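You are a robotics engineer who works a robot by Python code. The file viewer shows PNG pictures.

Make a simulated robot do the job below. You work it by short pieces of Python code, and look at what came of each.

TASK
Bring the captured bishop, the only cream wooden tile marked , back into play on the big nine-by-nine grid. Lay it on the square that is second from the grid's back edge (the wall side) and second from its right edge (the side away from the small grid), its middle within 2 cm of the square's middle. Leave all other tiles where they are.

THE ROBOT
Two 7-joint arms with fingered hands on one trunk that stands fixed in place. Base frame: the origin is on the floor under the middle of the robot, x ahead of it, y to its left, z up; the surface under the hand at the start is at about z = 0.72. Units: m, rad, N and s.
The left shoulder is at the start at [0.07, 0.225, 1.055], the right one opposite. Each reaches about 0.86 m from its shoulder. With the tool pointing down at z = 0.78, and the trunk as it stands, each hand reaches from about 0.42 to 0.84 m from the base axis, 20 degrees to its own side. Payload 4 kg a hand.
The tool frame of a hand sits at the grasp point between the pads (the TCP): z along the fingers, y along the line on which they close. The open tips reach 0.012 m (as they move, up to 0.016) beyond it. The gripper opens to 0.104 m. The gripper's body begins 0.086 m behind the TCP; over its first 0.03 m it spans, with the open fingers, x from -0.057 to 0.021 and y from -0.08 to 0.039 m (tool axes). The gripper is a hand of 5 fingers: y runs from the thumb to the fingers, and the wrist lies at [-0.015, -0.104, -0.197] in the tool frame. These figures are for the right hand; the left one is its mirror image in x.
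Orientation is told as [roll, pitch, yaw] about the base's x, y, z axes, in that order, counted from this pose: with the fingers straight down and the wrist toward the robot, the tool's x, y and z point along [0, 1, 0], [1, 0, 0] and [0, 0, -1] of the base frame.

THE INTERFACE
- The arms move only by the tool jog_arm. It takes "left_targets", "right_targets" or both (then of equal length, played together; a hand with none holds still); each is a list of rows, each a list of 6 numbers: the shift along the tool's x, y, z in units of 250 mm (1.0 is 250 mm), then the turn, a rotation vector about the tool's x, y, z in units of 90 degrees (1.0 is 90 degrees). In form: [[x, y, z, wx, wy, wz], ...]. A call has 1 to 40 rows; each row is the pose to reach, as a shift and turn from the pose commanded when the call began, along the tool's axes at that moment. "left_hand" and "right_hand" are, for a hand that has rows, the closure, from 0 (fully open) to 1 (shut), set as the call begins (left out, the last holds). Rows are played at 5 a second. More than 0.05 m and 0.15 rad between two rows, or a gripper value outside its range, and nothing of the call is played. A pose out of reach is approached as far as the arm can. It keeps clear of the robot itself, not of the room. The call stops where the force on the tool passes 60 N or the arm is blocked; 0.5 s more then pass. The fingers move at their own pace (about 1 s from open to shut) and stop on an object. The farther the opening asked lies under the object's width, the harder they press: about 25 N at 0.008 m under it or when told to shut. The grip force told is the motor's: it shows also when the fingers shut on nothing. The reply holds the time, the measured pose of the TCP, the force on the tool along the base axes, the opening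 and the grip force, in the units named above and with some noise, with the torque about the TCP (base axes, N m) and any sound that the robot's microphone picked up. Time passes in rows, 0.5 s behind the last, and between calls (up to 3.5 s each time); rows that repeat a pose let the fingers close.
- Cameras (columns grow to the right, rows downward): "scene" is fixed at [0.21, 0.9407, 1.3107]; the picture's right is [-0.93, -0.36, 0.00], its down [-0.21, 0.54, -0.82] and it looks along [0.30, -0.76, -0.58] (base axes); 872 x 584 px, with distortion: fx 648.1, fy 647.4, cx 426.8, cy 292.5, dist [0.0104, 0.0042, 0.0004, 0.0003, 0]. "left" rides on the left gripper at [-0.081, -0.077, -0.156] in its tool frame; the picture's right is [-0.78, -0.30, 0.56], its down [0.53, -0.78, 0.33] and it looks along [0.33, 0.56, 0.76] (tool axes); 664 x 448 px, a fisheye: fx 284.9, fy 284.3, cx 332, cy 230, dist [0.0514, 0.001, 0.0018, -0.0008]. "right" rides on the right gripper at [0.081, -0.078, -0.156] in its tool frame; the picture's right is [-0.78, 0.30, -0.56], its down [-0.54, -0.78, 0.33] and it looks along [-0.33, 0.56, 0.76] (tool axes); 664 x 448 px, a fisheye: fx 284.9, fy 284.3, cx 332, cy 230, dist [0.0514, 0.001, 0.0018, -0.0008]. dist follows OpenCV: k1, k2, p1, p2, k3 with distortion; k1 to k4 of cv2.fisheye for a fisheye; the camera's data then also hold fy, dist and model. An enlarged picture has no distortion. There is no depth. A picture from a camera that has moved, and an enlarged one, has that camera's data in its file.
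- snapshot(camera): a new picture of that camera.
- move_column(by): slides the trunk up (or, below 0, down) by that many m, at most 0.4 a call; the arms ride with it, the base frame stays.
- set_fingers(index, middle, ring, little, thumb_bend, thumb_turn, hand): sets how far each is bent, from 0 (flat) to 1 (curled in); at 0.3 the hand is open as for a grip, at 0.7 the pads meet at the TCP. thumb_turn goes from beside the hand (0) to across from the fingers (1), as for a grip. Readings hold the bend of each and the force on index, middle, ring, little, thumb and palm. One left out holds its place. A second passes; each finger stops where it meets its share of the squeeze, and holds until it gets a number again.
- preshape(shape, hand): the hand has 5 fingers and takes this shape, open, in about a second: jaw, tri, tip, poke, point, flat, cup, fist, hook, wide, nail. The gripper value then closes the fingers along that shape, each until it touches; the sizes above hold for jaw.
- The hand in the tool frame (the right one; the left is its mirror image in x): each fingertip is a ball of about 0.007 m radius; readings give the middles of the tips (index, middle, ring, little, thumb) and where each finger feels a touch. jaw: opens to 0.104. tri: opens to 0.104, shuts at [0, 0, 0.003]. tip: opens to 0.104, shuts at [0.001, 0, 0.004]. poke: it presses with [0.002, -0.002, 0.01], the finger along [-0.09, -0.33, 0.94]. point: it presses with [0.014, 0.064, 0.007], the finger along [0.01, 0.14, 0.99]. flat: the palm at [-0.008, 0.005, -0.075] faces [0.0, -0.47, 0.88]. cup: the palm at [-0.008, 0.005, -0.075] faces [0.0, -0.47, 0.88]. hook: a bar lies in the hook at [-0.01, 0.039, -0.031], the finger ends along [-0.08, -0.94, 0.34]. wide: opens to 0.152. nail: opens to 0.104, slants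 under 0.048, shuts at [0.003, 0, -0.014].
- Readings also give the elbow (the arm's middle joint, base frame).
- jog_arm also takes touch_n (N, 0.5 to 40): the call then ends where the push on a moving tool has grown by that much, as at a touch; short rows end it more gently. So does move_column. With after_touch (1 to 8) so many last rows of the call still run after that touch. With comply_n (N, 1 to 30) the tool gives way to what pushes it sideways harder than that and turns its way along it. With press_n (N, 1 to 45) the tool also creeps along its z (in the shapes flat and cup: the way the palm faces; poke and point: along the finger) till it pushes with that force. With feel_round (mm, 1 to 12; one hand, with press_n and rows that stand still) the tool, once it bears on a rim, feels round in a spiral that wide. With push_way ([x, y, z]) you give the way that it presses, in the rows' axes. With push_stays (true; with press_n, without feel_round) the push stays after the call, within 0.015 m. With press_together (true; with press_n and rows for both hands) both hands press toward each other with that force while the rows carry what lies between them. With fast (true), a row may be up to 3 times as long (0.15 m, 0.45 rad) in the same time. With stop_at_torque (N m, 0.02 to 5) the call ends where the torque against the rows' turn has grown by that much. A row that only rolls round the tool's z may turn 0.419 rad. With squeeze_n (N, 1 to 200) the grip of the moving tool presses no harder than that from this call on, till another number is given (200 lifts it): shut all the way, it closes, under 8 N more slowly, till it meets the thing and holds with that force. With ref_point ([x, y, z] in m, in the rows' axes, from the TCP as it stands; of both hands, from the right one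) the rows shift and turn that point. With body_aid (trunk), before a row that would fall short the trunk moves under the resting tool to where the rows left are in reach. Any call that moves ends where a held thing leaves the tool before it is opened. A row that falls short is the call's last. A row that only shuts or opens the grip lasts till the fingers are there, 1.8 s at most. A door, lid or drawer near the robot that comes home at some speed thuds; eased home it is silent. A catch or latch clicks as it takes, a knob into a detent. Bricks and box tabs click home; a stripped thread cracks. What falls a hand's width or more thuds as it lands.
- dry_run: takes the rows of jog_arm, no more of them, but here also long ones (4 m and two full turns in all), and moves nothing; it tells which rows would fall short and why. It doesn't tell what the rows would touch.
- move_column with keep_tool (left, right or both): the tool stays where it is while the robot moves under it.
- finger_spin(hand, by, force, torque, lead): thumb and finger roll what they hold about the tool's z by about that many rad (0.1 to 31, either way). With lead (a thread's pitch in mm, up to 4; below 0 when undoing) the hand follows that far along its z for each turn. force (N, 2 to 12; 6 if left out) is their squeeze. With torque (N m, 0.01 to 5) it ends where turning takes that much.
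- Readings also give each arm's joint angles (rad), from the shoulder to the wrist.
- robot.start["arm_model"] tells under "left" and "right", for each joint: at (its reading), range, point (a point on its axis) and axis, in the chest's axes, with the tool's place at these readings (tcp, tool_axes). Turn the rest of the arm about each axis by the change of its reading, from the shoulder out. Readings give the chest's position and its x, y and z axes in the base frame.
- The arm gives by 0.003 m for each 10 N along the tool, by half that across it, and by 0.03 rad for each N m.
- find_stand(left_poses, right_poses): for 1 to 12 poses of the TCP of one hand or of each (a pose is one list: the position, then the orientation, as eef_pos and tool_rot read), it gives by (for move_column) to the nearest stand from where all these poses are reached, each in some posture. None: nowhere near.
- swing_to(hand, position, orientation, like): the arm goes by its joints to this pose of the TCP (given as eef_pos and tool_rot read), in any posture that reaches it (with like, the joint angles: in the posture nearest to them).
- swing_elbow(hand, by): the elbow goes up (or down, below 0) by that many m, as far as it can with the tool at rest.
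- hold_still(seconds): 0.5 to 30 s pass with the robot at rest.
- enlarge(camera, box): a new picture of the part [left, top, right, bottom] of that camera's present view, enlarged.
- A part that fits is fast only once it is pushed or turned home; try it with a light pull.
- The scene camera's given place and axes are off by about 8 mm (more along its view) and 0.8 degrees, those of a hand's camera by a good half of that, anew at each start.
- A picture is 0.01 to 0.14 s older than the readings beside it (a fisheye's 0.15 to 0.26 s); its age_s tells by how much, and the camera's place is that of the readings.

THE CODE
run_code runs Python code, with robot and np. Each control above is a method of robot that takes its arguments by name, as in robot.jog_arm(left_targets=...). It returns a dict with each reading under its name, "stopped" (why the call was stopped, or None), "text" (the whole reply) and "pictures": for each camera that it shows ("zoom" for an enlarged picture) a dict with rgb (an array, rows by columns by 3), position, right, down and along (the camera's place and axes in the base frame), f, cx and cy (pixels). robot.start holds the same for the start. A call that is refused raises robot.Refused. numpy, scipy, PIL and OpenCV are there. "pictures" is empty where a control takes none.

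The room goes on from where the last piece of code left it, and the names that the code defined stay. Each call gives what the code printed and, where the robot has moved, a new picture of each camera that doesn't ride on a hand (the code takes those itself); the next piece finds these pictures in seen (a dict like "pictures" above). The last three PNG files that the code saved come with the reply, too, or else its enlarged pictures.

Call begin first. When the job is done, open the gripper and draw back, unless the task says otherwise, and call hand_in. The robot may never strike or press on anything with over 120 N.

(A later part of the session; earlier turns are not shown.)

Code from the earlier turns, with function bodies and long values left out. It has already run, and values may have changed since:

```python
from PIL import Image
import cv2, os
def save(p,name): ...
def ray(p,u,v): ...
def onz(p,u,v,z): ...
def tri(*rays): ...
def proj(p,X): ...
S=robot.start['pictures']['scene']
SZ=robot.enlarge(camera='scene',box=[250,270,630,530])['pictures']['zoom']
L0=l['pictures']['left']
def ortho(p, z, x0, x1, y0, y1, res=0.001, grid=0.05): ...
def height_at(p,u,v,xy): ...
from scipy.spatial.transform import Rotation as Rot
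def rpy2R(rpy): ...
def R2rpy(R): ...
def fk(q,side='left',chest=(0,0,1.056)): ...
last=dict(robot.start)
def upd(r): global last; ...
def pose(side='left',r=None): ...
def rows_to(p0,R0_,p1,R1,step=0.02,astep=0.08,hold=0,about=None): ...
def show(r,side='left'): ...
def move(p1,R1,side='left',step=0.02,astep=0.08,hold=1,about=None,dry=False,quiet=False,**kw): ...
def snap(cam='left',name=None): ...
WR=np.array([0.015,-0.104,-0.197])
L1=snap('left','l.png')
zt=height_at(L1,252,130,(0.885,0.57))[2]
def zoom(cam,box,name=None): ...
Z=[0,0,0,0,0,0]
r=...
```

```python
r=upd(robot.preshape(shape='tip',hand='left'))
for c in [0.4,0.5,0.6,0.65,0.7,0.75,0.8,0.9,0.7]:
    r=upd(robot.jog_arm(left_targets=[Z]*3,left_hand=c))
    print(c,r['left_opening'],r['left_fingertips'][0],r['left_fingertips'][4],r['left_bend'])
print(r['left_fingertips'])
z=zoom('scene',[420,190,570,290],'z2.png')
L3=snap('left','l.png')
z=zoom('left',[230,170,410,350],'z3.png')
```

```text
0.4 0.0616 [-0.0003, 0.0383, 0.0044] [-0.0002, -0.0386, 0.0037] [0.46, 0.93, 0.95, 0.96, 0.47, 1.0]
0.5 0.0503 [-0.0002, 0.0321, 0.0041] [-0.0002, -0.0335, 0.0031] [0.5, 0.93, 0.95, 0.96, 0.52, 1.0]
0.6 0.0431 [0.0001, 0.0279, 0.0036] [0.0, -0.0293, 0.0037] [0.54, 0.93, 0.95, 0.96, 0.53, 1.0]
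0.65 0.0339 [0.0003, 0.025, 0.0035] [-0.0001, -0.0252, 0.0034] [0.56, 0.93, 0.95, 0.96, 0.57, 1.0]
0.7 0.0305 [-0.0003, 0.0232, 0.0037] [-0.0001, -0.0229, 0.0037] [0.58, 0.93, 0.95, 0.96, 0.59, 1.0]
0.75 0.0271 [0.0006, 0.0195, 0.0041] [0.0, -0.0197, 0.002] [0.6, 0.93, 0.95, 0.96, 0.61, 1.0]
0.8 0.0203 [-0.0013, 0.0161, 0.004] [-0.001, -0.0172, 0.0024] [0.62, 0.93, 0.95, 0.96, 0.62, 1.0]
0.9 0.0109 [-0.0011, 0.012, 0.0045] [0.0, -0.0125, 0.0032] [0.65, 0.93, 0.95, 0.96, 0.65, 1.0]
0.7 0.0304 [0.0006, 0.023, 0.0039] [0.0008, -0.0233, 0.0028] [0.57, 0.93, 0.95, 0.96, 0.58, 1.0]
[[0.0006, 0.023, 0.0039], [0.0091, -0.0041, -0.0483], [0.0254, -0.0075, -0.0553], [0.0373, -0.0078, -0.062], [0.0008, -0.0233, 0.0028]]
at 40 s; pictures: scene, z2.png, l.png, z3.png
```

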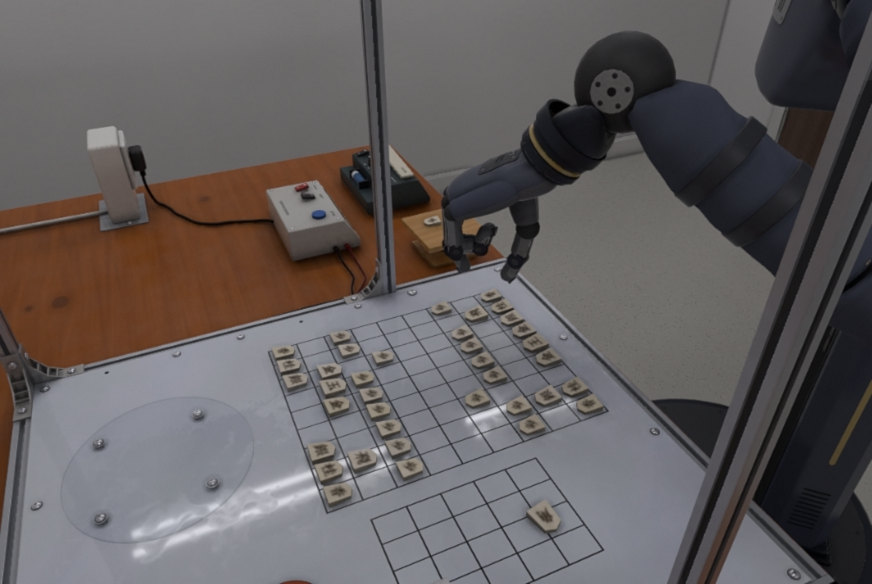

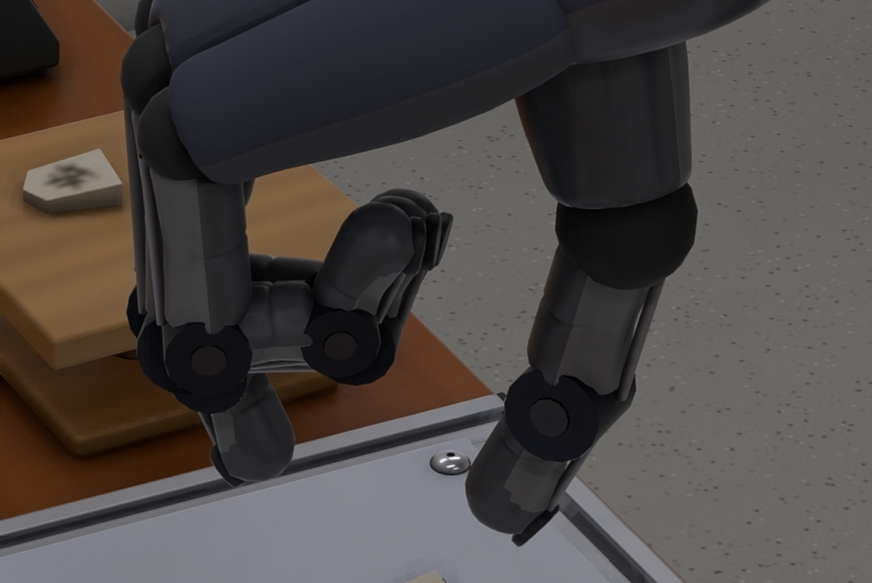

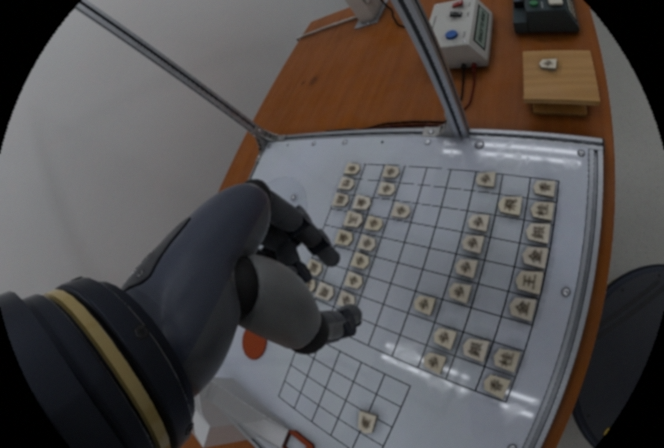

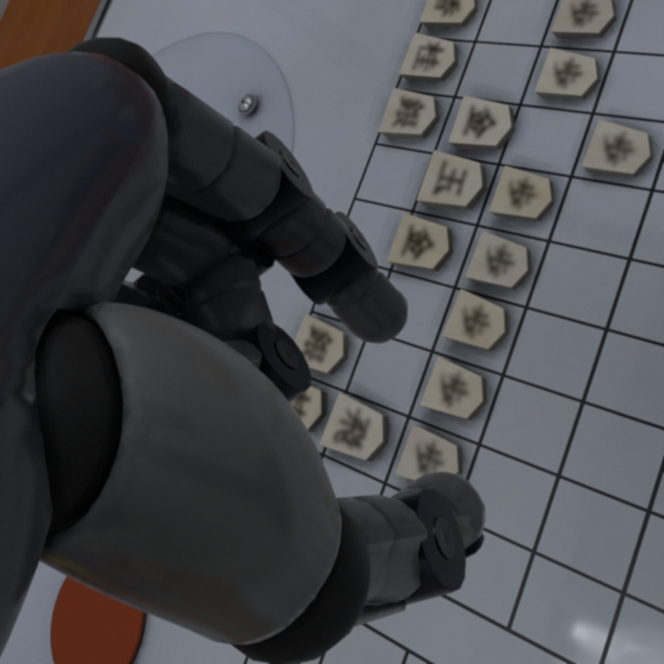

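```python
B1=zoom('scene',[490,470,610,560])
top=[(283,268),(405,189),(505,322),(479,381),(402,391)]
P=np.array([onz(B1,u,v,0.766) for u,v in top]); print(P)
print('base w',np.linalg.norm(P[0]-P[1]),'shoulder w',np.linalg.norm(P[2]-P[4]),'len',np.linalg.norm((P[0]+P[1])/2-P[3]))
d=P[3]-(P[0]+P[1])/2; print('dir',np.degrees(np.arctan2(d[1],d[0])), 'mid',P[3]/2+(P[0]+P[1])/4)
for a,b in [((283,268),(280,303)),((402,391),(402,409)),((479,381),(476,400))]:
    t=onz(B1,*a,0.766); print(t[2]-height_at(B1,*b,t[:2])[2])
move([0.27,0.52,0.87],rpy2R([0,0,np.radians(20)]),dry=True)
```

```text
[[0.2639 0.5346 0.766 ]
 [0.2499 0.5137 0.766 ]
 [0.2306 0.5317 0.766 ]
 [0.2321 0.5431 0.766 ]
 [0.2423 0.549  0.766 ]]
base w 0.025139432014997954 shoulder w 0.02086387824513654 len 0.031316906356258896
dir 142.60359751072212 mid [0.2445 0.5336 0.766 ]
0.008505182020816293
0.004221582029582338
0.004614065655701549
every row is in reach
left fingertips at the last pose, as now bent (base frame): [[0.291, 0.528, 0.867], [0.263, 0.527, 0.919], [0.254, 0.541, 0.927], [0.249, 0.552, 0.933], [0.248, 0.512, 0.868]]
at 40 s; pictures: scene, 052_zoom.png
```

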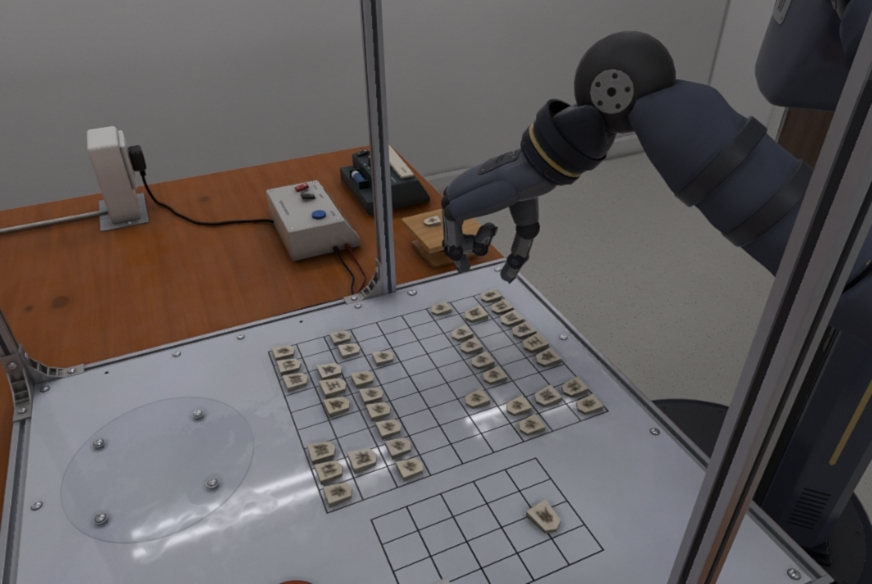

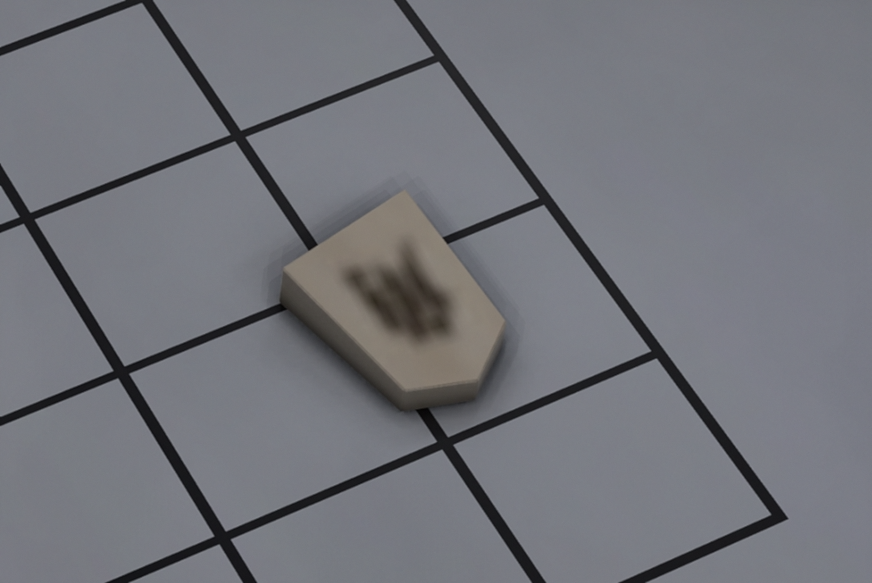

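```python
views=[]
def rec(name=None):
    p=snap('left',name); pp,RR=pose(); views.append(dict(p=p,pos=pp,R=RR,tips=np.array(last['left_fingertips']))); return p
rec()
move([0.30,0.48,0.89],rpy2R([0,0,np.radians(25)]),hold=3)
rec('l.png')
```

```text
t 42.0 stopped None
  eef_pos [0.3006, 0.4801, 0.892]
  tool_rot [0.0, -0.003, 0.443]
  ft_force [0.6, -0.4, 0.6]
  opening 0.0304
  grip_force 0.0
  finger forces [0.1, 0.0, 0.1, 0.0, 0.0, 0.0]
  joint angles [-0.597, 0.469, 0.81, 2.34, 0.66, -1.386, 0.253]
  elbow [-0.0808, 0.3867, 0.9678]
  chest [0.0005, -0.0002, 1.2149]
at 42 s; pictures: scene, l.png
```

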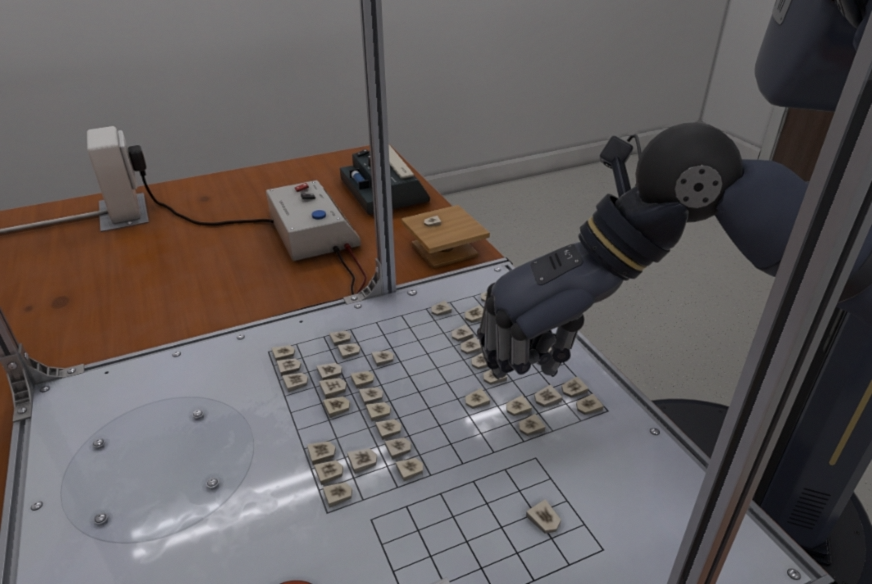

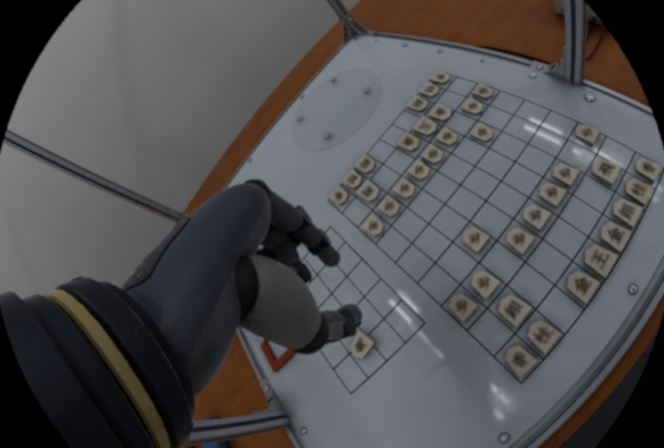

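```python
print('post2',onz(views[-1]['p'],283,418,0.758))
move([0.25,0.535,0.83],rpy2R([0,0,np.radians(55)]),hold=3)
rec('l.png')
z=zoom('left',[290,220,450,380],'z3.png')
```

```text
post2 [0.149  0.6354 0.758 ]
t 44.1 stopped None
  eef_pos [0.2486, 0.5334, 0.8301]
  tool_rot [-0.004, 0.002, 0.951]
  ft_force [0.1, -0.8, -0.1]
  opening 0.0304
  grip_force 0.1
  finger forces [0.0, 0.0, 0.0, 0.0, 0.0, 0.1]
  joint angles [-0.567, 0.243, 0.819, 2.232, 0.3, -1.332, 0.485]
  elbow [-0.0914, 0.3182, 0.941]
  chest [0.0003, -0.0002, 1.2149]
at 44 s; pictures: scene, l.png, z3.png
```

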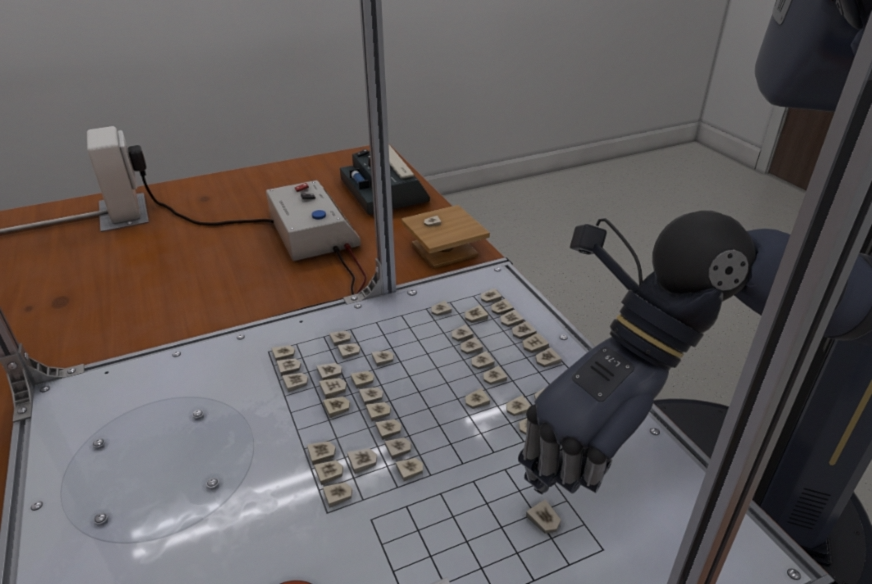

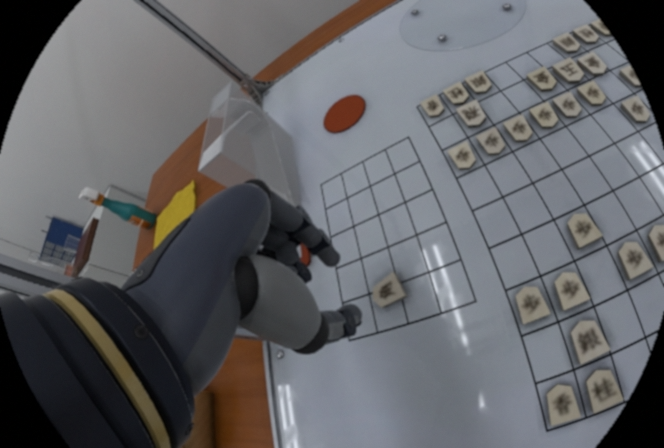

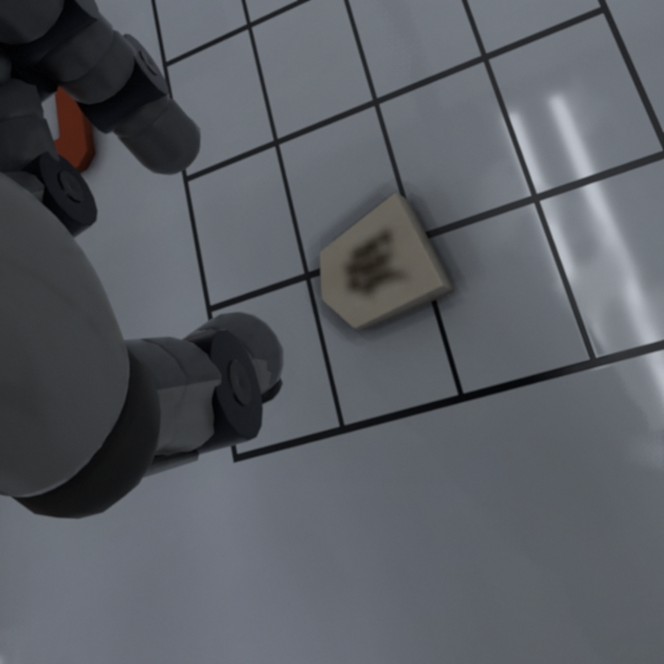

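```python
from scipy.optimize import least_squares
from scipy.ndimage import map_coordinates, gaussian_filter
def corr(p,c):
    q=dict(p); M=np.stack([p['right'],p['down'],p['along']],1)
    U,_,Vt=np.linalg.svd(M); M=U@Vt
    q['position']=np.array(p['position'])+M@c[:3]
    M2=M@Rot.from_rotvec(c[3:6]).as_matrix()
    q['right'],q['down'],q['along']=M2[:,0],M2[:,1],M2[:,2]
    return q
# x: 0-2 origin(NL) xyz, 3 yaw of 'right' axis, 4,5 cell, 6,7 small origin (near-right), 8,9 small cell, 10-15 hand cam, 16-21 scene cam
def board(x,uv,h=0):
    uv=np.atleast_2d(uv); c,s=np.cos(x[3]),np.sin(x[3])
    return np.stack([x[0]+c*uv[:,0]-s*uv[:,1], x[1]+s*uv[:,0]+c*uv[:,1], np.full(len(uv),x[2]+h)],1)
def toboard(x,P):
    P=np.atleast_2d(P); c,s=np.cos(x[3]),np.sin(x[3]); d=P[:,:2]-x[:2]
    return np.stack([c*d[:,0]+s*d[:,1],-s*d[:,0]+c*d[:,1]],1)
def gp(x,G):
    G=np.atleast_2d(G).astype(float); big=G[:,0]==0
    uv=np.where(big[:,None],G[:,1:]*x[4:6],x[6:8]+G[:,1:]*np.array([-x[8],x[9]]))
    return board(x,uv)
cams=[('h',L0),('h',views[0]['p']),('h',views[1]['p']),('h',views[2]['p']),('s',SZ),('s',S)]
man={0:[((0,0,0),(489,375)),((0,9,0),(537,165)),((1,0,0),(394,361)),((1,4,0),(362,440))],
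1:[((0,0,0),(507,401)),((0,9,0),(559,179)),((1,0,0),(410,386))],
2:[((0,0,0),(522,382)),((0,0,9),(328,200)),((0,9,9),(438,69)),((1,0,0),(424,323)),((1,4,0),(351,393)),((1,0,5),(330,228))],
3:[((0,0,0),(548,430)),((0,0,9),(418,105)),((1,0,0),(476,302)),((1,0,5),(409,137)),((1,4,5),(321,185)),((1,4,0),(350,339))],
4:[((0,0,0),(814,316)),((0,9,0),(563,46)),((0,9,9),(51,184)),((0,0,9),(183,545)),((1,0,0),(652,422)),((1,0,5),(281,560))],
5:[((1,4,0),(604,549))]}
def cc(x,k,p): return corr(p,x[10:16] if k=='h' else x[16:22])
def prior(x): return np.r_[x[10:13]/0.003,x[13:16]/0.005,x[16:19]/0.006,x[19:22]/0.009]
def res(x):
    out=[]
    for i,l_ in man.items():
        out.append((proj(cc(x,*cams[i]),gp(x,[a for a,b in l_]))-np.array([b for a,b in l_])).ravel())
    return np.r_[np.concatenate(out),prior(x)]
x0=np.r_[0.215,0.36,0.758,-0.78,0.03,0.038,-0.03,0.11,0.03,0.035,np.zeros(12)]
sol=least_squares(res,x0,x_scale=0.01); X=sol.x; print(X, np.degrees(X[3])); print(np.round(sol.fun,1))
```

```text
[ 0.2211  0.3607  0.7422 -0.7866  0.0306  0.0383 -0.0265  0.1153  0.0304
  0.0382 -0.0007 -0.0027 -0.0019  0.001  -0.0002 -0.0036 -0.0055  0.0108
  0.0034  0.0035 -0.0078  0.0125] -45.066389298268646
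[-1.  -0.4  0.  -0.9  1.6  0.   0.3 -0.7 -0.2 -0.2  0.8  0.1  0.4 -0.8
 -1.1  1.5 -0.3 -0.  -0.6  1.8  0.1  0.7 -0.5  0.9 -0.1 -1.1  0.6  0.1
 -0.6  0.4  0.2 -1.2 -0.5 -0.7  0.4 -0.8  0.3  1.1 -0.1 -0.  -0.1 -0.7
  0.1  0.2 -0.3 -0.9 -0.4  0.5  0.9  0.6 -0.3  0.7 -0.2 -0.9 -0.6  0.2
 -0.  -0.7 -0.9  1.8  0.6  0.4 -0.9  1.4]
at 44 s; pictures: none, as the robot has not moved
```

```python
def still(n=3,**kw): return upd(robot.jog_arm(left_targets=[Z]*n,**kw))
move([0.25,0.535,0.79],rpy2R([0,0,np.radians(55)]),hold=4,quiet=True); rec()
move([0.29,0.51,0.81],rpy2R([0,0,np.radians(10)]),hold=4); rec()
cams+= [('h',views[3]['p']),('h',views[4]['p'])]
segs=[]
for g,nu,nv in [(0,9,9),(1,4,5)]:
    for i in range(nu+1):
        for j in range(nv):
            for t in (0.25,0.5,0.75): segs.append((g,i,j+t,0,1))
    for j in range(nv+1):
        for i in range(nu):
            for t in (0.25,0.5,0.75): segs.append((g,i+t,j,1,0))
segs=np.array(segs,float)
def detect(x,k,p,rng=3.0):
    q=cc(x,k,p); G=segs[:,:3].copy(); G2=G.copy(); G2[:,1:]+=segs[:,3:]*0.05
    a=proj(q,gp(x,G)); b=proj(q,gp(x,G2)); t=b-a; t/=np.linalg.norm(t,axis=1)[:,None]; n=np.stack([-t[:,1],t[:,0]],1)
    rgb=p['rgb'].astype(float); g=gaussian_filter(rgb.mean(2),0.6); H,W=g.shape
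    s=np.arange(-rng-3,rng+3.01,0.25); out=[]
    for i in range(len(a)):
        if not(10<a[i,0]<W-10 and 10<a[i,1]<H-10): continue
        pts=a[i][None,None]+s[:,None,None]*n[i]+np.array([-1.5,0,1.5])[None,:,None]*t[i]
        pr=map_coordinates(g,[pts[...,1],pts[...,0]],order=3,prefilter=False).mean(1)
        j=12+np.argmin(pr[12:-12]); lft,rgt=pr[j-12],pr[j+12]
        rb=map_coordinates(rgb[...,0]-rgb[...,2],[pts[...,1],pts[...,0]],order=1).mean(1)
        if j in(12,len(s)-13) or min(lft,rgt)-pr[j]<10 or abs(lft-rgt)>0.3*(min(lft,rgt)-pr[j]) or rb.max()>2 or min(lft,rgt)<75: continue
        wv=np.clip((lft+rgt)/2-pr[j-10:j+11],0,None)**2; off=(wv*s[j-10:j+11]).sum()/wv.sum()
        out.append((i,*(a[i]+off*n[i]),*n[i]))
    return np.array(out).reshape(-1,5)
def refine(X,its=3):
    for it in range(its):
        D=[detect(X,k,p) for k,p in cams]
        def res2(x):
            out=[]
            for ci,((k,p),d) in enumerate(zip(cams,D)):
                if len(d)==0: continue
                q=cc(x,k,p)
                if k=='h': q=corr(q,x[22+6*ci:28+6*ci])
                a=proj(q,gp(x,segs[d[:,0].astype(int),:3]))
                out.append(((a-d[:,1:3])*d[:,3:5]).sum(1)/0.6)
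            e=x[22:].reshape(-1,6)
            return np.r_[np.concatenate(out),prior(x),(e/np.array([0.0005]*3+[0.002]*3)).ravel()]
        sol=least_squares(res2,np.r_[X[:22],np.zeros(6*len(cams))],x_scale=0.01,loss='soft_l1',f_scale=2)
        X=sol.x[:22]; n=sum(len(d) for d in D)
        print([len(d) for d in D],'rms px',np.sqrt(np.mean(sol.fun[:n]**2))*0.6)
    cov=np.linalg.inv(sol.jac.T@sol.jac); print('sd',np.sqrt(np.diag(cov))[:22])
    print(X,np.degrees(X[3])); return X,sol.x[22:].reshape(-1,6)
X,E=refine(X); print(E)
```

```text
t 48.5 stopped None
  eef_pos [0.2908, 0.508, 0.8113]
  tool_rot [0.002, 0.005, 0.186]
  ft_force [0.4, -0.3, -0.1]
  opening 0.0304
  grip_force 0.1
  finger forces [0.0, 0.0, 0.0, 0.0, 0.1, 0.0]
  joint angles [-0.791, 0.574, 0.717, 2.054, 0.894, -0.953, -0.065]
  elbow [-0.1131, 0.4157, 1.0161]
  chest [-0.0013, 0.0001, 1.2158]
[229, 266, 262, 263, 361, 293, 244, 245] rms px 0.09108441677825048
[228, 265, 269, 263, 359, 293, 248, 245] rms px 0.08852432535419162
[228, 265, 268, 263, 359, 293, 248, 245] rms px 0.08857889343066147
sd [0.0007 0.0007 0.0032 0.0042 0.0001 0.0001 0.0001 0.0004 0.0001 0.0001
 0.0018 0.0012 0.0024 0.0024 0.0018 0.0033 0.0023 0.0026 0.0028 0.0006
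 0.0034 0.0025]
[ 0.2197  0.3623  0.7471 -0.7859  0.0301  0.0376 -0.0252  0.1132  0.03
  0.0377 -0.0016  0.0005 -0.0025  0.0039  0.001  -0.0066 -0.0022  0.0068
  0.0111 -0.001  -0.0064  0.0117] -45.029352574324065
[[ 0.     -0.0002  0.0006  0.0008 -0.0003 -0.0007]
 [ 0.     -0.0001 -0.0008  0.0005  0.0014  0.0003]
 [-0.0004  0.0006  0.0002 -0.0003 -0.0006  0.0009]
 [-0.0003 -0.0006 -0.0004  0.0009  0.0009 -0.0025]
 [ 0.      0.     -0.     -0.     -0.      0.    ]
 [ 0.      0.     -0.      0.      0.      0.    ]
 [ 0.0004  0.0002  0.0001 -0.0006 -0.0011  0.0001]
 [ 0.0002  0.0002  0.0002 -0.0007 -0.      0.0006]]
at 49 s; pictures: scene
```

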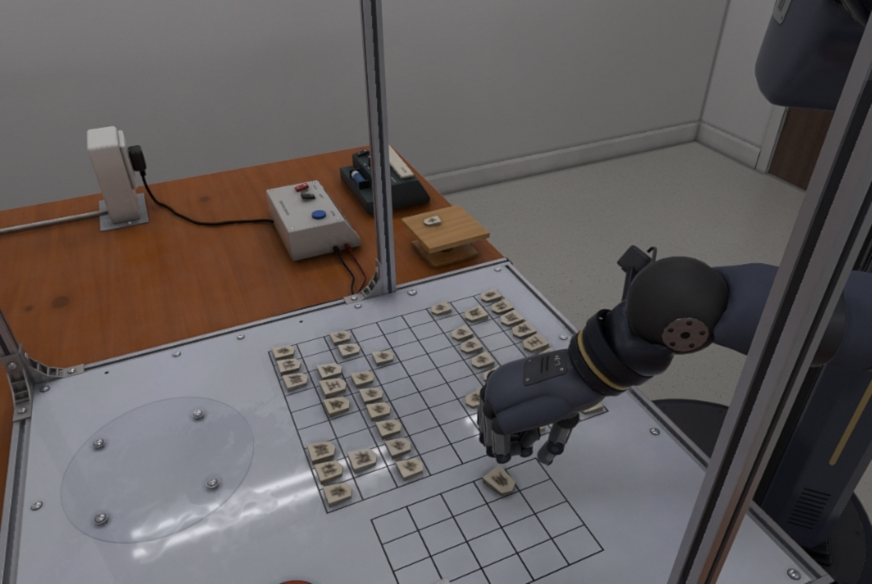

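```python
for v in views[2:]: print(v['pos'],R2rpy(v['R']),(v['pos']+v['tips']@v['R'].T)[:,2])
Image.fromarray(np.hstack([views[3]['p']['rgb'],views[4]['p']['rgb']])).save('l.png')
print(last['text'])
B2=zoom('scene',[450,430,600,530],'z1.png')
A2=zoom('scene',[250,270,630,530],'z2.png')
```

```text
[0.2486 0.5334 0.8301] [-0.004  0.002  0.951] [0.8262 0.8784 0.8853 0.892  0.8273]
[0.2497 0.5373 0.788 ] [ 0.003 -0.001  0.958] [0.7841 0.8363 0.8434 0.8501 0.7852]
[0.2908 0.508  0.8113] [0.002 0.005 0.186] [0.8073 0.8596 0.8667 0.8734 0.8086]
time: 48.5
left_eef_pos: [0.2908, 0.508, 0.8113]
left_tool_rot: [0.002, 0.005, 0.186]
left_ft_force: [0.4, -0.3, -0.1]
left_mean force: [-0.01, -0.21, 0.19]
left_moment: [-0.01, -0.02, 0.0]
left_opening: 0.0304
left_grip_force: 0.1
left_shape: tip
left_bend: [0.57, 0.93, 0.95, 0.96, 0.58, 1.0]
left_finger forces: [0.0, 0.0, 0.0, 0.0, 0.1, 0.0]
left_fingertips: [[0.0006, 0.023, 0.0039], [0.0091, -0.0041, -0.0483], [0.0254, -0.0075, -0.0553], [0.0373, -0.0078, -0.062], [0.0008, -0.0233, 0.0028]]
left_joint angles: [-0.791, 0.574, 0.717, 2.054, 0.894, -0.953, -0.065]
left_elbow: [-0.1131, 0.4157, 1.0161]
right_eef_pos: [0.5814, 0.006, 1.1702]
right_tool_rot: [-0.001, 0.0, -0.001]
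right_ft_force: [0.2, 0.3, 0.3]
right_mean force: [0.18, 0.19, 0.0]
right_moment: [-0.04, 0.04, -0.02]
right_opening: 0.1034
right_grip_force: 0.0
right_shape: jaw
right_bend: [0.3, 0.3, 0.3, 0.3, 0.3, 0.97]
right_finger forces: [0.1, 0.0, 0.0, 0.0, 0.0, 0.0]
right_fingertips: [[0.0063, 0.0578, 0.0037], [-0.0111, 0.0587, 0.004], [-0.028, 0.059, 0.0002], [-0.043, 0.056, -0.0191], [0.0, -0.0592, 0.0018]]
right_joint angles: [1.93, 0.288, -1.567, 1.553, -1.843, 1.489, -1.866]
right_elbow: [0.3707, -0.2983, 1.3291]
left joints allow a turn about the tool's z of: [3.316, -4.712]
trunk travel left (down, up): [-0.71, 0.23]
chest position: [-0.0013, 0.0001, 1.2158]
chest axes: [[1.0, 0.0, -0.0002], [0.0, 1.0, -0.0002], [0.0002, 0.0002, 1.0]]
at 49 s; pictures: l.png, z1.png, z2.png
```

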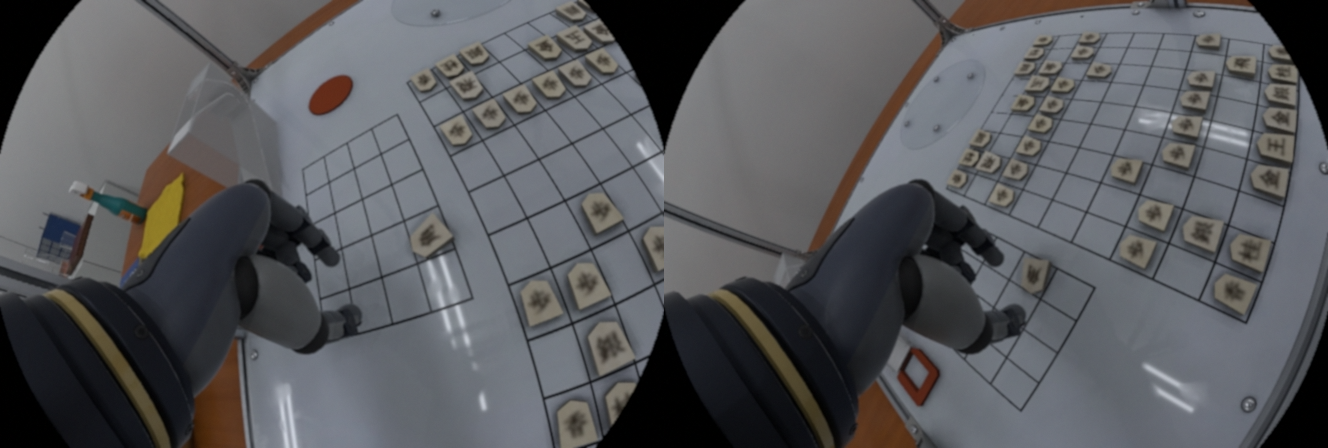

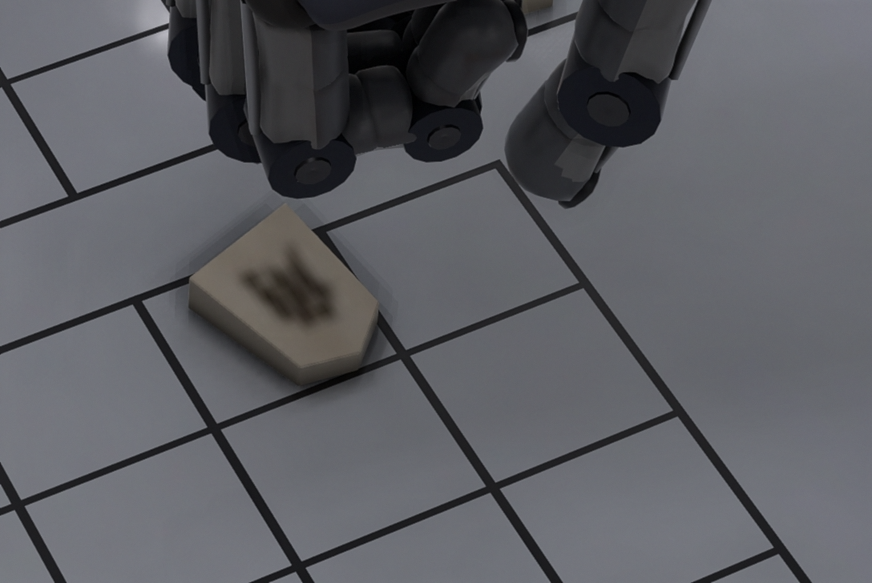

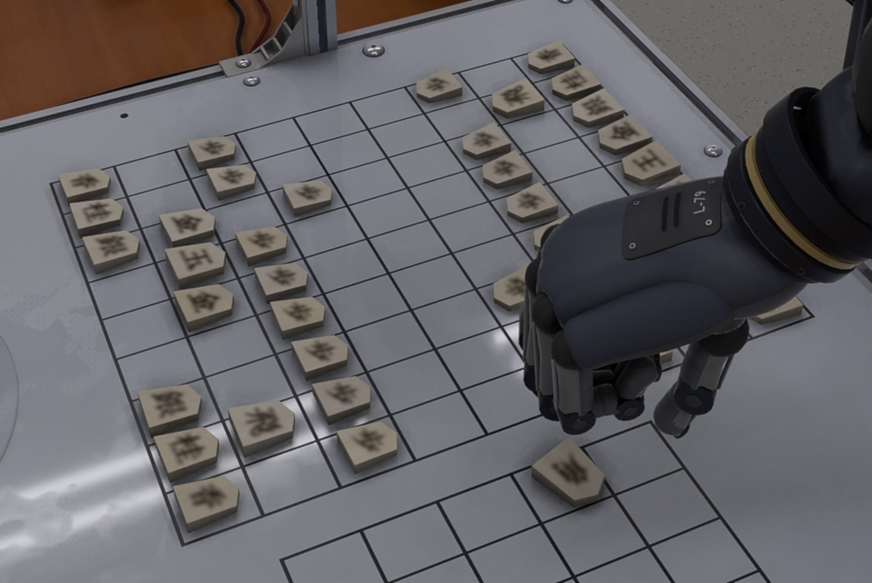

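```python
r=upd(robot.hold_still(seconds=2)); 
B3=zoom('scene',[450,430,600,530],'z1.png')
print('diff',np.abs(B3['rgb'].astype(int)-B2['rgb']).mean())
H3=zoom('left',[325,228,415,318],'z2.png')
```

```text
diff 1.018787275559822
at 51 s; pictures: scene, z1.png, z2.png
```

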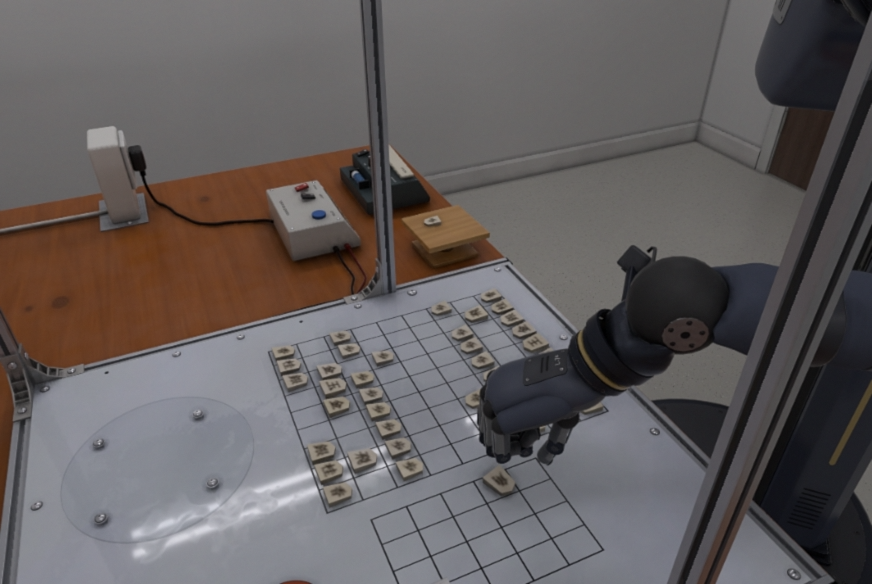

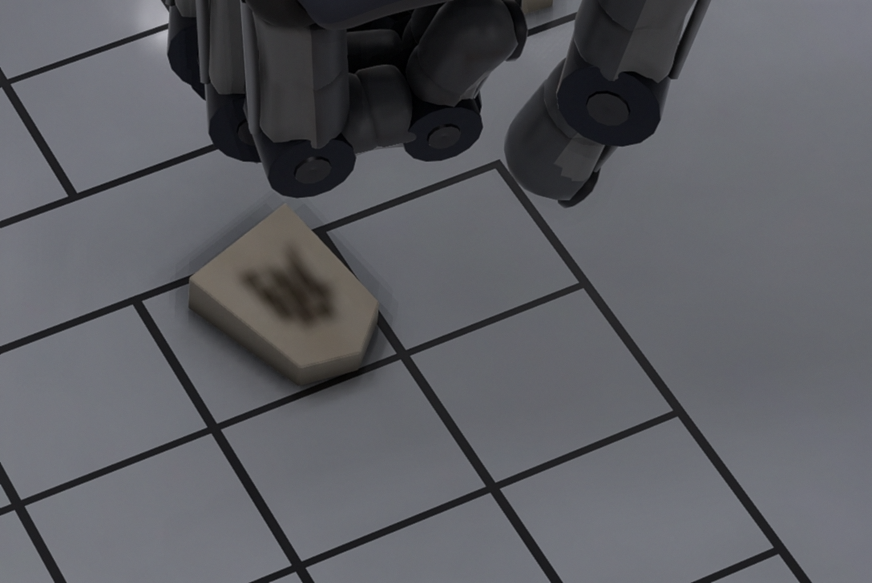

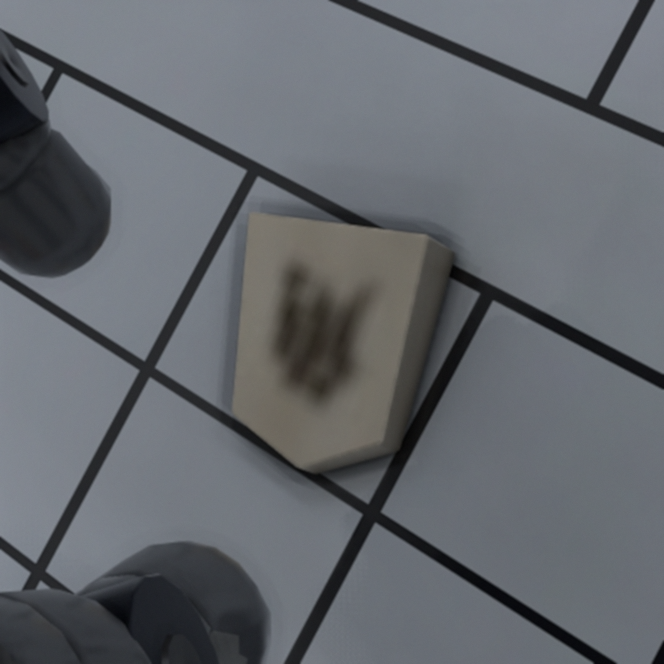

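```python
print({k:v for k,v in H3.items() if k!='rgb'}); print({k:v for k,v in views[4]['p'].items() if k!='rgb'})
def axes(p):
    U,_,Vt=np.linalg.svd(np.stack([p['right'],p['down'],p['along']],1)); return U@Vt
M_tool=views[4]['R'].T@axes(views[4]['p'])
def hcorr(p,Rtool=None,c=None):
    if Rtool is None: Rtool=pose()[1]
    c=X[10:16] if c is None else c
    M=Rtool@M_tool; dR=M@Rot.from_rotvec(c[3:]).as_matrix()@M.T
    q=dict(p); q['position']=np.array(p['position'])+M@c[:3]
    A=dR@axes(p); q['right'],q['down'],q['along']=A.T; return q
def scorr(p): return corr(p,X[16:22])
def tile_pts(s,x,y,th,z=None):
    z=X[2] if z is None else z
    Lh,wb,ws,ls,tb,tt=s
    xy=np.array([[-Lh/2,-wb/2],[-Lh/2,wb/2],[Lh/2-ls,ws/2],[Lh/2,0],[Lh/2-ls,-ws/2]])
    h=tb+(tt-tb)*(xy[:,0]+Lh/2)/Lh
    c,s_=np.cos(th),np.sin(th); w_=xy@np.array([[c,s_],[-s_,c]])+[x,y]
    return np.vstack([np.c_[w_,z+h],np.c_[w_,np.full(5,z)]])
obsS={0:(189,278),1:(286,204),2:(378,301),3:(361,353),4:(299,368),5:(190,307),9:(300,387),8:(359,369)}
obsH={0:(250,212),1:(429,235),2:(383,441),3:(301,469),4:(232,414),6:(454,252),7:(400,451)}
qs=scorr(B3); qh=hcorr(H3)
def rt(v):
    P=tile_pts(v[3:9],*v[:3]); P2=P+np.r_[v[9:11],0]
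    return np.r_[(proj(qs,P[list(obsS)])-np.array(list(obsS.values()))).ravel(),(proj(qh,P2[list(obsH)])-np.array(list(obsH.values()))).ravel()]
so=least_squares(rt,[0.3,0.51,2.6,0.031,0.026,0.021,0.006,0.0085,0.0045,0,0],x_scale=0.001)
print(so.x,np.degrees(so.x[2]),np.round(so.fun,1)); SH=so.x[3:9]; BP=so.x[:3]
print('target',board(X,[7.5*X[4],7.5*X[5]]))
```

```text
{'position': array([0.2302, 0.4141, 0.9666]), 'right': array([-0.1506, -0.8173, -0.5563]), 'down': array([-0.8635,  0.3827, -0.3284]), 'along': array([ 0.4813,  0.4309, -0.7633]), 'f': 1992.3, 'cx': 51.4, 'cy': 14.1, 'age_s': 0.207}
{'position': array([0.2302, 0.4142, 0.9665]), 'right': array([-0.151 , -0.8172, -0.5562]), 'down': array([-0.8635,  0.3829, -0.3282]), 'along': array([ 0.4811,  0.4307, -0.7635]), 'f': 284.9, 'cx': 332.0, 'cy': 230.0, 'fy': 284.3, 'dist': array([ 0.0514,  0.001 ,  0.0018, -0.0008]), 'model': 'fisheye', 'age_s': 0.2}
[ 0.3067  0.5075  2.678   0.0296  0.0247  0.0207  0.0049  0.0079  0.0044
 -0.     -0.0006] 153.43656278117876 [ 1.2  0.5 -1.  -0.6  1.5  0.8 -0.3  0.4  1.1 -0.4 -1.4  0.3 -1.4 -1.3
  0.2  0.3 -0.   1.  -0.7  0.1 -0.1  1.7 -1.2 -0.4  0.7 -0.7  0.8 -0.6
  0.7 -1.2]
target [[0.579  0.402  0.7471]]
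at 51 s; pictures: none, as the robot has not moved
```

```python
th=BP[2]; yaw=th-np.pi/2; Rg=rpy2R([0,0,yaw])
G=np.array([BP[0],BP[1]-0.0003])-0.003*np.array([np.cos(th),np.sin(th)])
move([G[0],G[1],0.80],Rg,hold=2,left_hand=0.58,quiet=True)
move([G[0],G[1],0.778],Rg,hold=4,step=0.008)
print(G,np.degrees(yaw),last['left_fingertips'])
rec()
H4=zoom('left',[300,230,410,340],'z2.png')
B4=zoom('scene',[450,430,600,530],'z1.png')
def draw(p,q,P,name,tips=None):
    im=p['rgb'].copy()
    if P is not None:
        a=proj(q,P); cv2.polylines(im,[np.round(a[:5]*16).astype(np.int32)],True,(255,0,0),1,cv2.LINE_AA,4)
    if tips is not None:
        for t in tips:
            a=proj(q,t)[0]; dist=(t-q['position'])@q['along']
            cv2.circle(im,(int(a[0]),int(a[1])),int(q['f']*0.007/dist),(0,255,0),1,cv2.LINE_AA)
    Image.fromarray(im).save(name)
def tipsw():
    pp,RR=pose(); return (pp+np.array(last['left_fingertips'])@RR.T)[[0,4]]
draw(H4,hcorr(H4),tile_pts(SH,*BP),'z2.png',tipsw()); draw(B4,scorr(B4),tile_pts(SH,*BP),'z1.png',tipsw())
```

```text
t 54.9 stopped None
  eef_pos [0.3106, 0.5046, 0.7779]
  tool_rot [-0.001, 0.003, 1.107]
  ft_force [0.1, -0.4, -0.5]
  opening 0.0417
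  grip_force 0.0
  finger forces [0.0, 0.0, 0.0, 0.0, 0.0, 0.0]
  joint angles [-0.374, 0.211, 0.548, 2.089, -0.052, -1.361, 0.733]
  elbow [-0.0294, 0.3048, 0.9112]
  chest [-0.0014, -0.0001, 1.2158]
[0.3094 0.5058] 63.43656278117877 [[0.0007, 0.0276, 0.0042], [0.0091, -0.0041, -0.0483], [0.0254, -0.0075, -0.0553], [0.0373, -0.0078, -0.062], [-0.0003, -0.0294, 0.0033]]
at 55 s; pictures: scene, z2.png, z1.png
```

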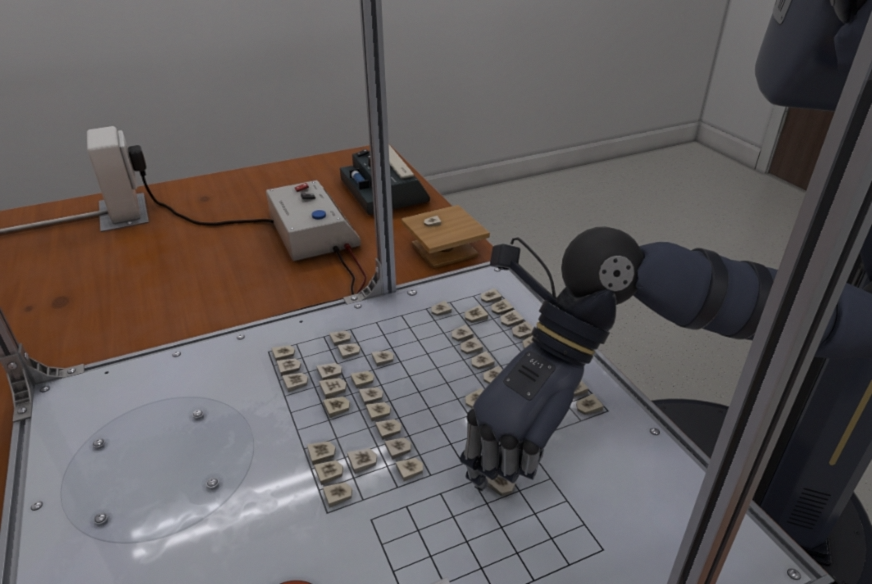

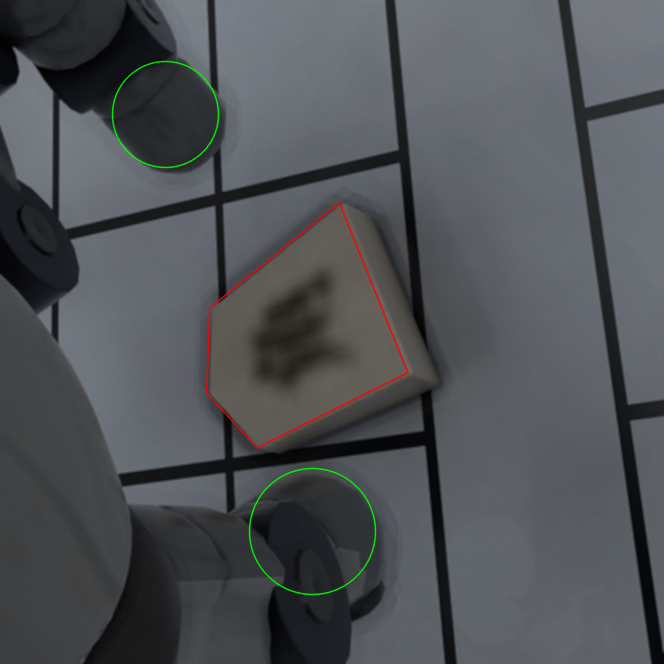

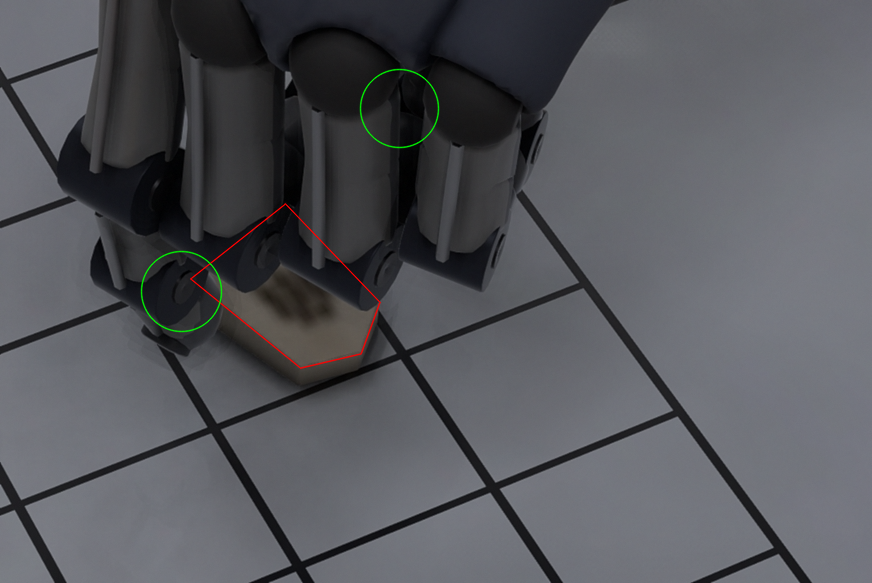

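```python
pp,RR=pose()
r=move([G[0],G[1],0.754],Rg,step=0.0015,hold=0,touch_n=1.5)
print(r['text'])
r=still(3); show(r); print(r['left_mean force'],r['left_fingertips'])
H5=zoom('left',[300,230,410,340]); B5=zoom('scene',[450,430,600,530])
draw(H5,hcorr(H5),tile_pts(SH,*BP),'z2.png',tipsw()); draw(B5,scorr(B5),tile_pts(SH,*BP),'z1.png',tipsw())
```

```text
t 58.0 stopped stopped in row 13 (left hand): the force on the tool changed by as much as was asked; the commanded pose now lies on the row's line, as far along as the tool got
  eef_pos [0.3094, 0.5065, 0.761]
  tool_rot [-0.001, 0.003, 1.107]
  ft_force [-0.3, 0.0, 1.0]
  opening 0.0432
  grip_force 0.1
  finger forces [0.7, 0.1, 0.0, 0.1, 0.1, 0.1]
  joint angles [-0.379, 0.197, 0.541, 2.046, -0.066, -1.307, 0.74]
  elbow [-0.035, 0.2998, 0.9106]
  chest [-0.0015, -0.0002, 1.2157]
time: 58.0
left_eef_pos: [0.3094, 0.5065, 0.761]
left_tool_rot: [-0.001, 0.003, 1.107]
left_ft_force: [-0.3, 0.0, 1.0]
left_moment: [0.03, -0.05, 0.03]
left_opening: 0.0432
left_grip_force: 0.1
left_shape: tip
left_bend: [0.53, 0.93, 0.95, 0.96, 0.53, 1.0]
left_finger forces: [0.7, 0.1, 0.0, 0.1, 0.1, 0.1]
left_fingertips: [[-0.0002, 0.0294, 0.0035], [0.0091, -0.0041, -0.0483], [0.0254, -0.0075, -0.0553], [0.0373, -0.0078, -0.062], [-0.0003, -0.0294, 0.0033]]
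left_touch: [[-0.0034, 0.0313, 0.0121], -, -, -, -]
left_joint angles: [-0.379, 0.197, 0.541, 2.046, -0.066, -1.307, 0.74]
left_elbow: [-0.035, 0.2998, 0.9106]
right_eef_pos: [0.5812, 0.0057, 1.1703]
right_tool_rot: [-0.001, 0.0, -0.001]
right_ft_force: [-0.3, 0.8, -0.1]
right_moment: [-0.01, 0.01, 0.01]
right_opening: 0.1034
right_grip_force: 0.1
right_shape: jaw
right_bend: [0.3, 0.3, 0.3, 0.3, 0.3, 0.97]
right_finger forces: [0.0, 0.1, 0.0, 0.1, 0.1, 0.0]
right_fingertips: [[0.0063, 0.0578, 0.0037], [-0.0111, 0.0587, 0.004], [-0.028, 0.059, 0.0002], [-0.043, 0.056, -0.0191], [0.0, -0.0592, 0.0018]]
right_joint angles: [1.93, 0.288, -1.567, 1.553, -1.843, 1.489, -1.866]
right_elbow: [0.3707, -0.2983, 1.3291]
left joints allow a turn about the tool's z of: [4.189, -3.665]
trunk travel left (down, up): [-0.71, 0.23]
chest position: [-0.0015, -0.0002, 1.2157]
chest axes: [[1.0, 0.0, 0.0], [0.0, 1.0, 0.0], [0.0, 0.0, 1.0]]
stopped in row 13 (left hand): the force on the tool changed by as much as was asked; the commanded pose now lies on the row's line, as far along as the tool got
t 58.8 stopped None
  eef_pos [0.3095, 0.5066, 0.761]
  tool_rot [-0.001, 0.003, 1.107]
  ft_force [-0.4, 0.8, -0.3]
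  opening 0.0438
  grip_force 0.0
  finger forces [0.4, 0.0, 0.1, 0.0, 0.1, 0.0]
  joint angles [-0.379, 0.199, 0.541, 2.046, -0.066, -1.307, 0.74]
  elbow [-0.035, 0.2998, 0.9106]
  chest [-0.0014, -0.0002, 1.2158]
[-0.19, -0.15, 0.8] [[-0.0002, 0.0294, 0.0035], [0.0091, -0.0041, -0.0483], [0.0254, -0.0075, -0.0553], [0.0373, -0.0078, -0.062], [-0.0003, -0.0294, 0.0033]]
at 59 s; pictures: scene, z2.png, z1.png
```

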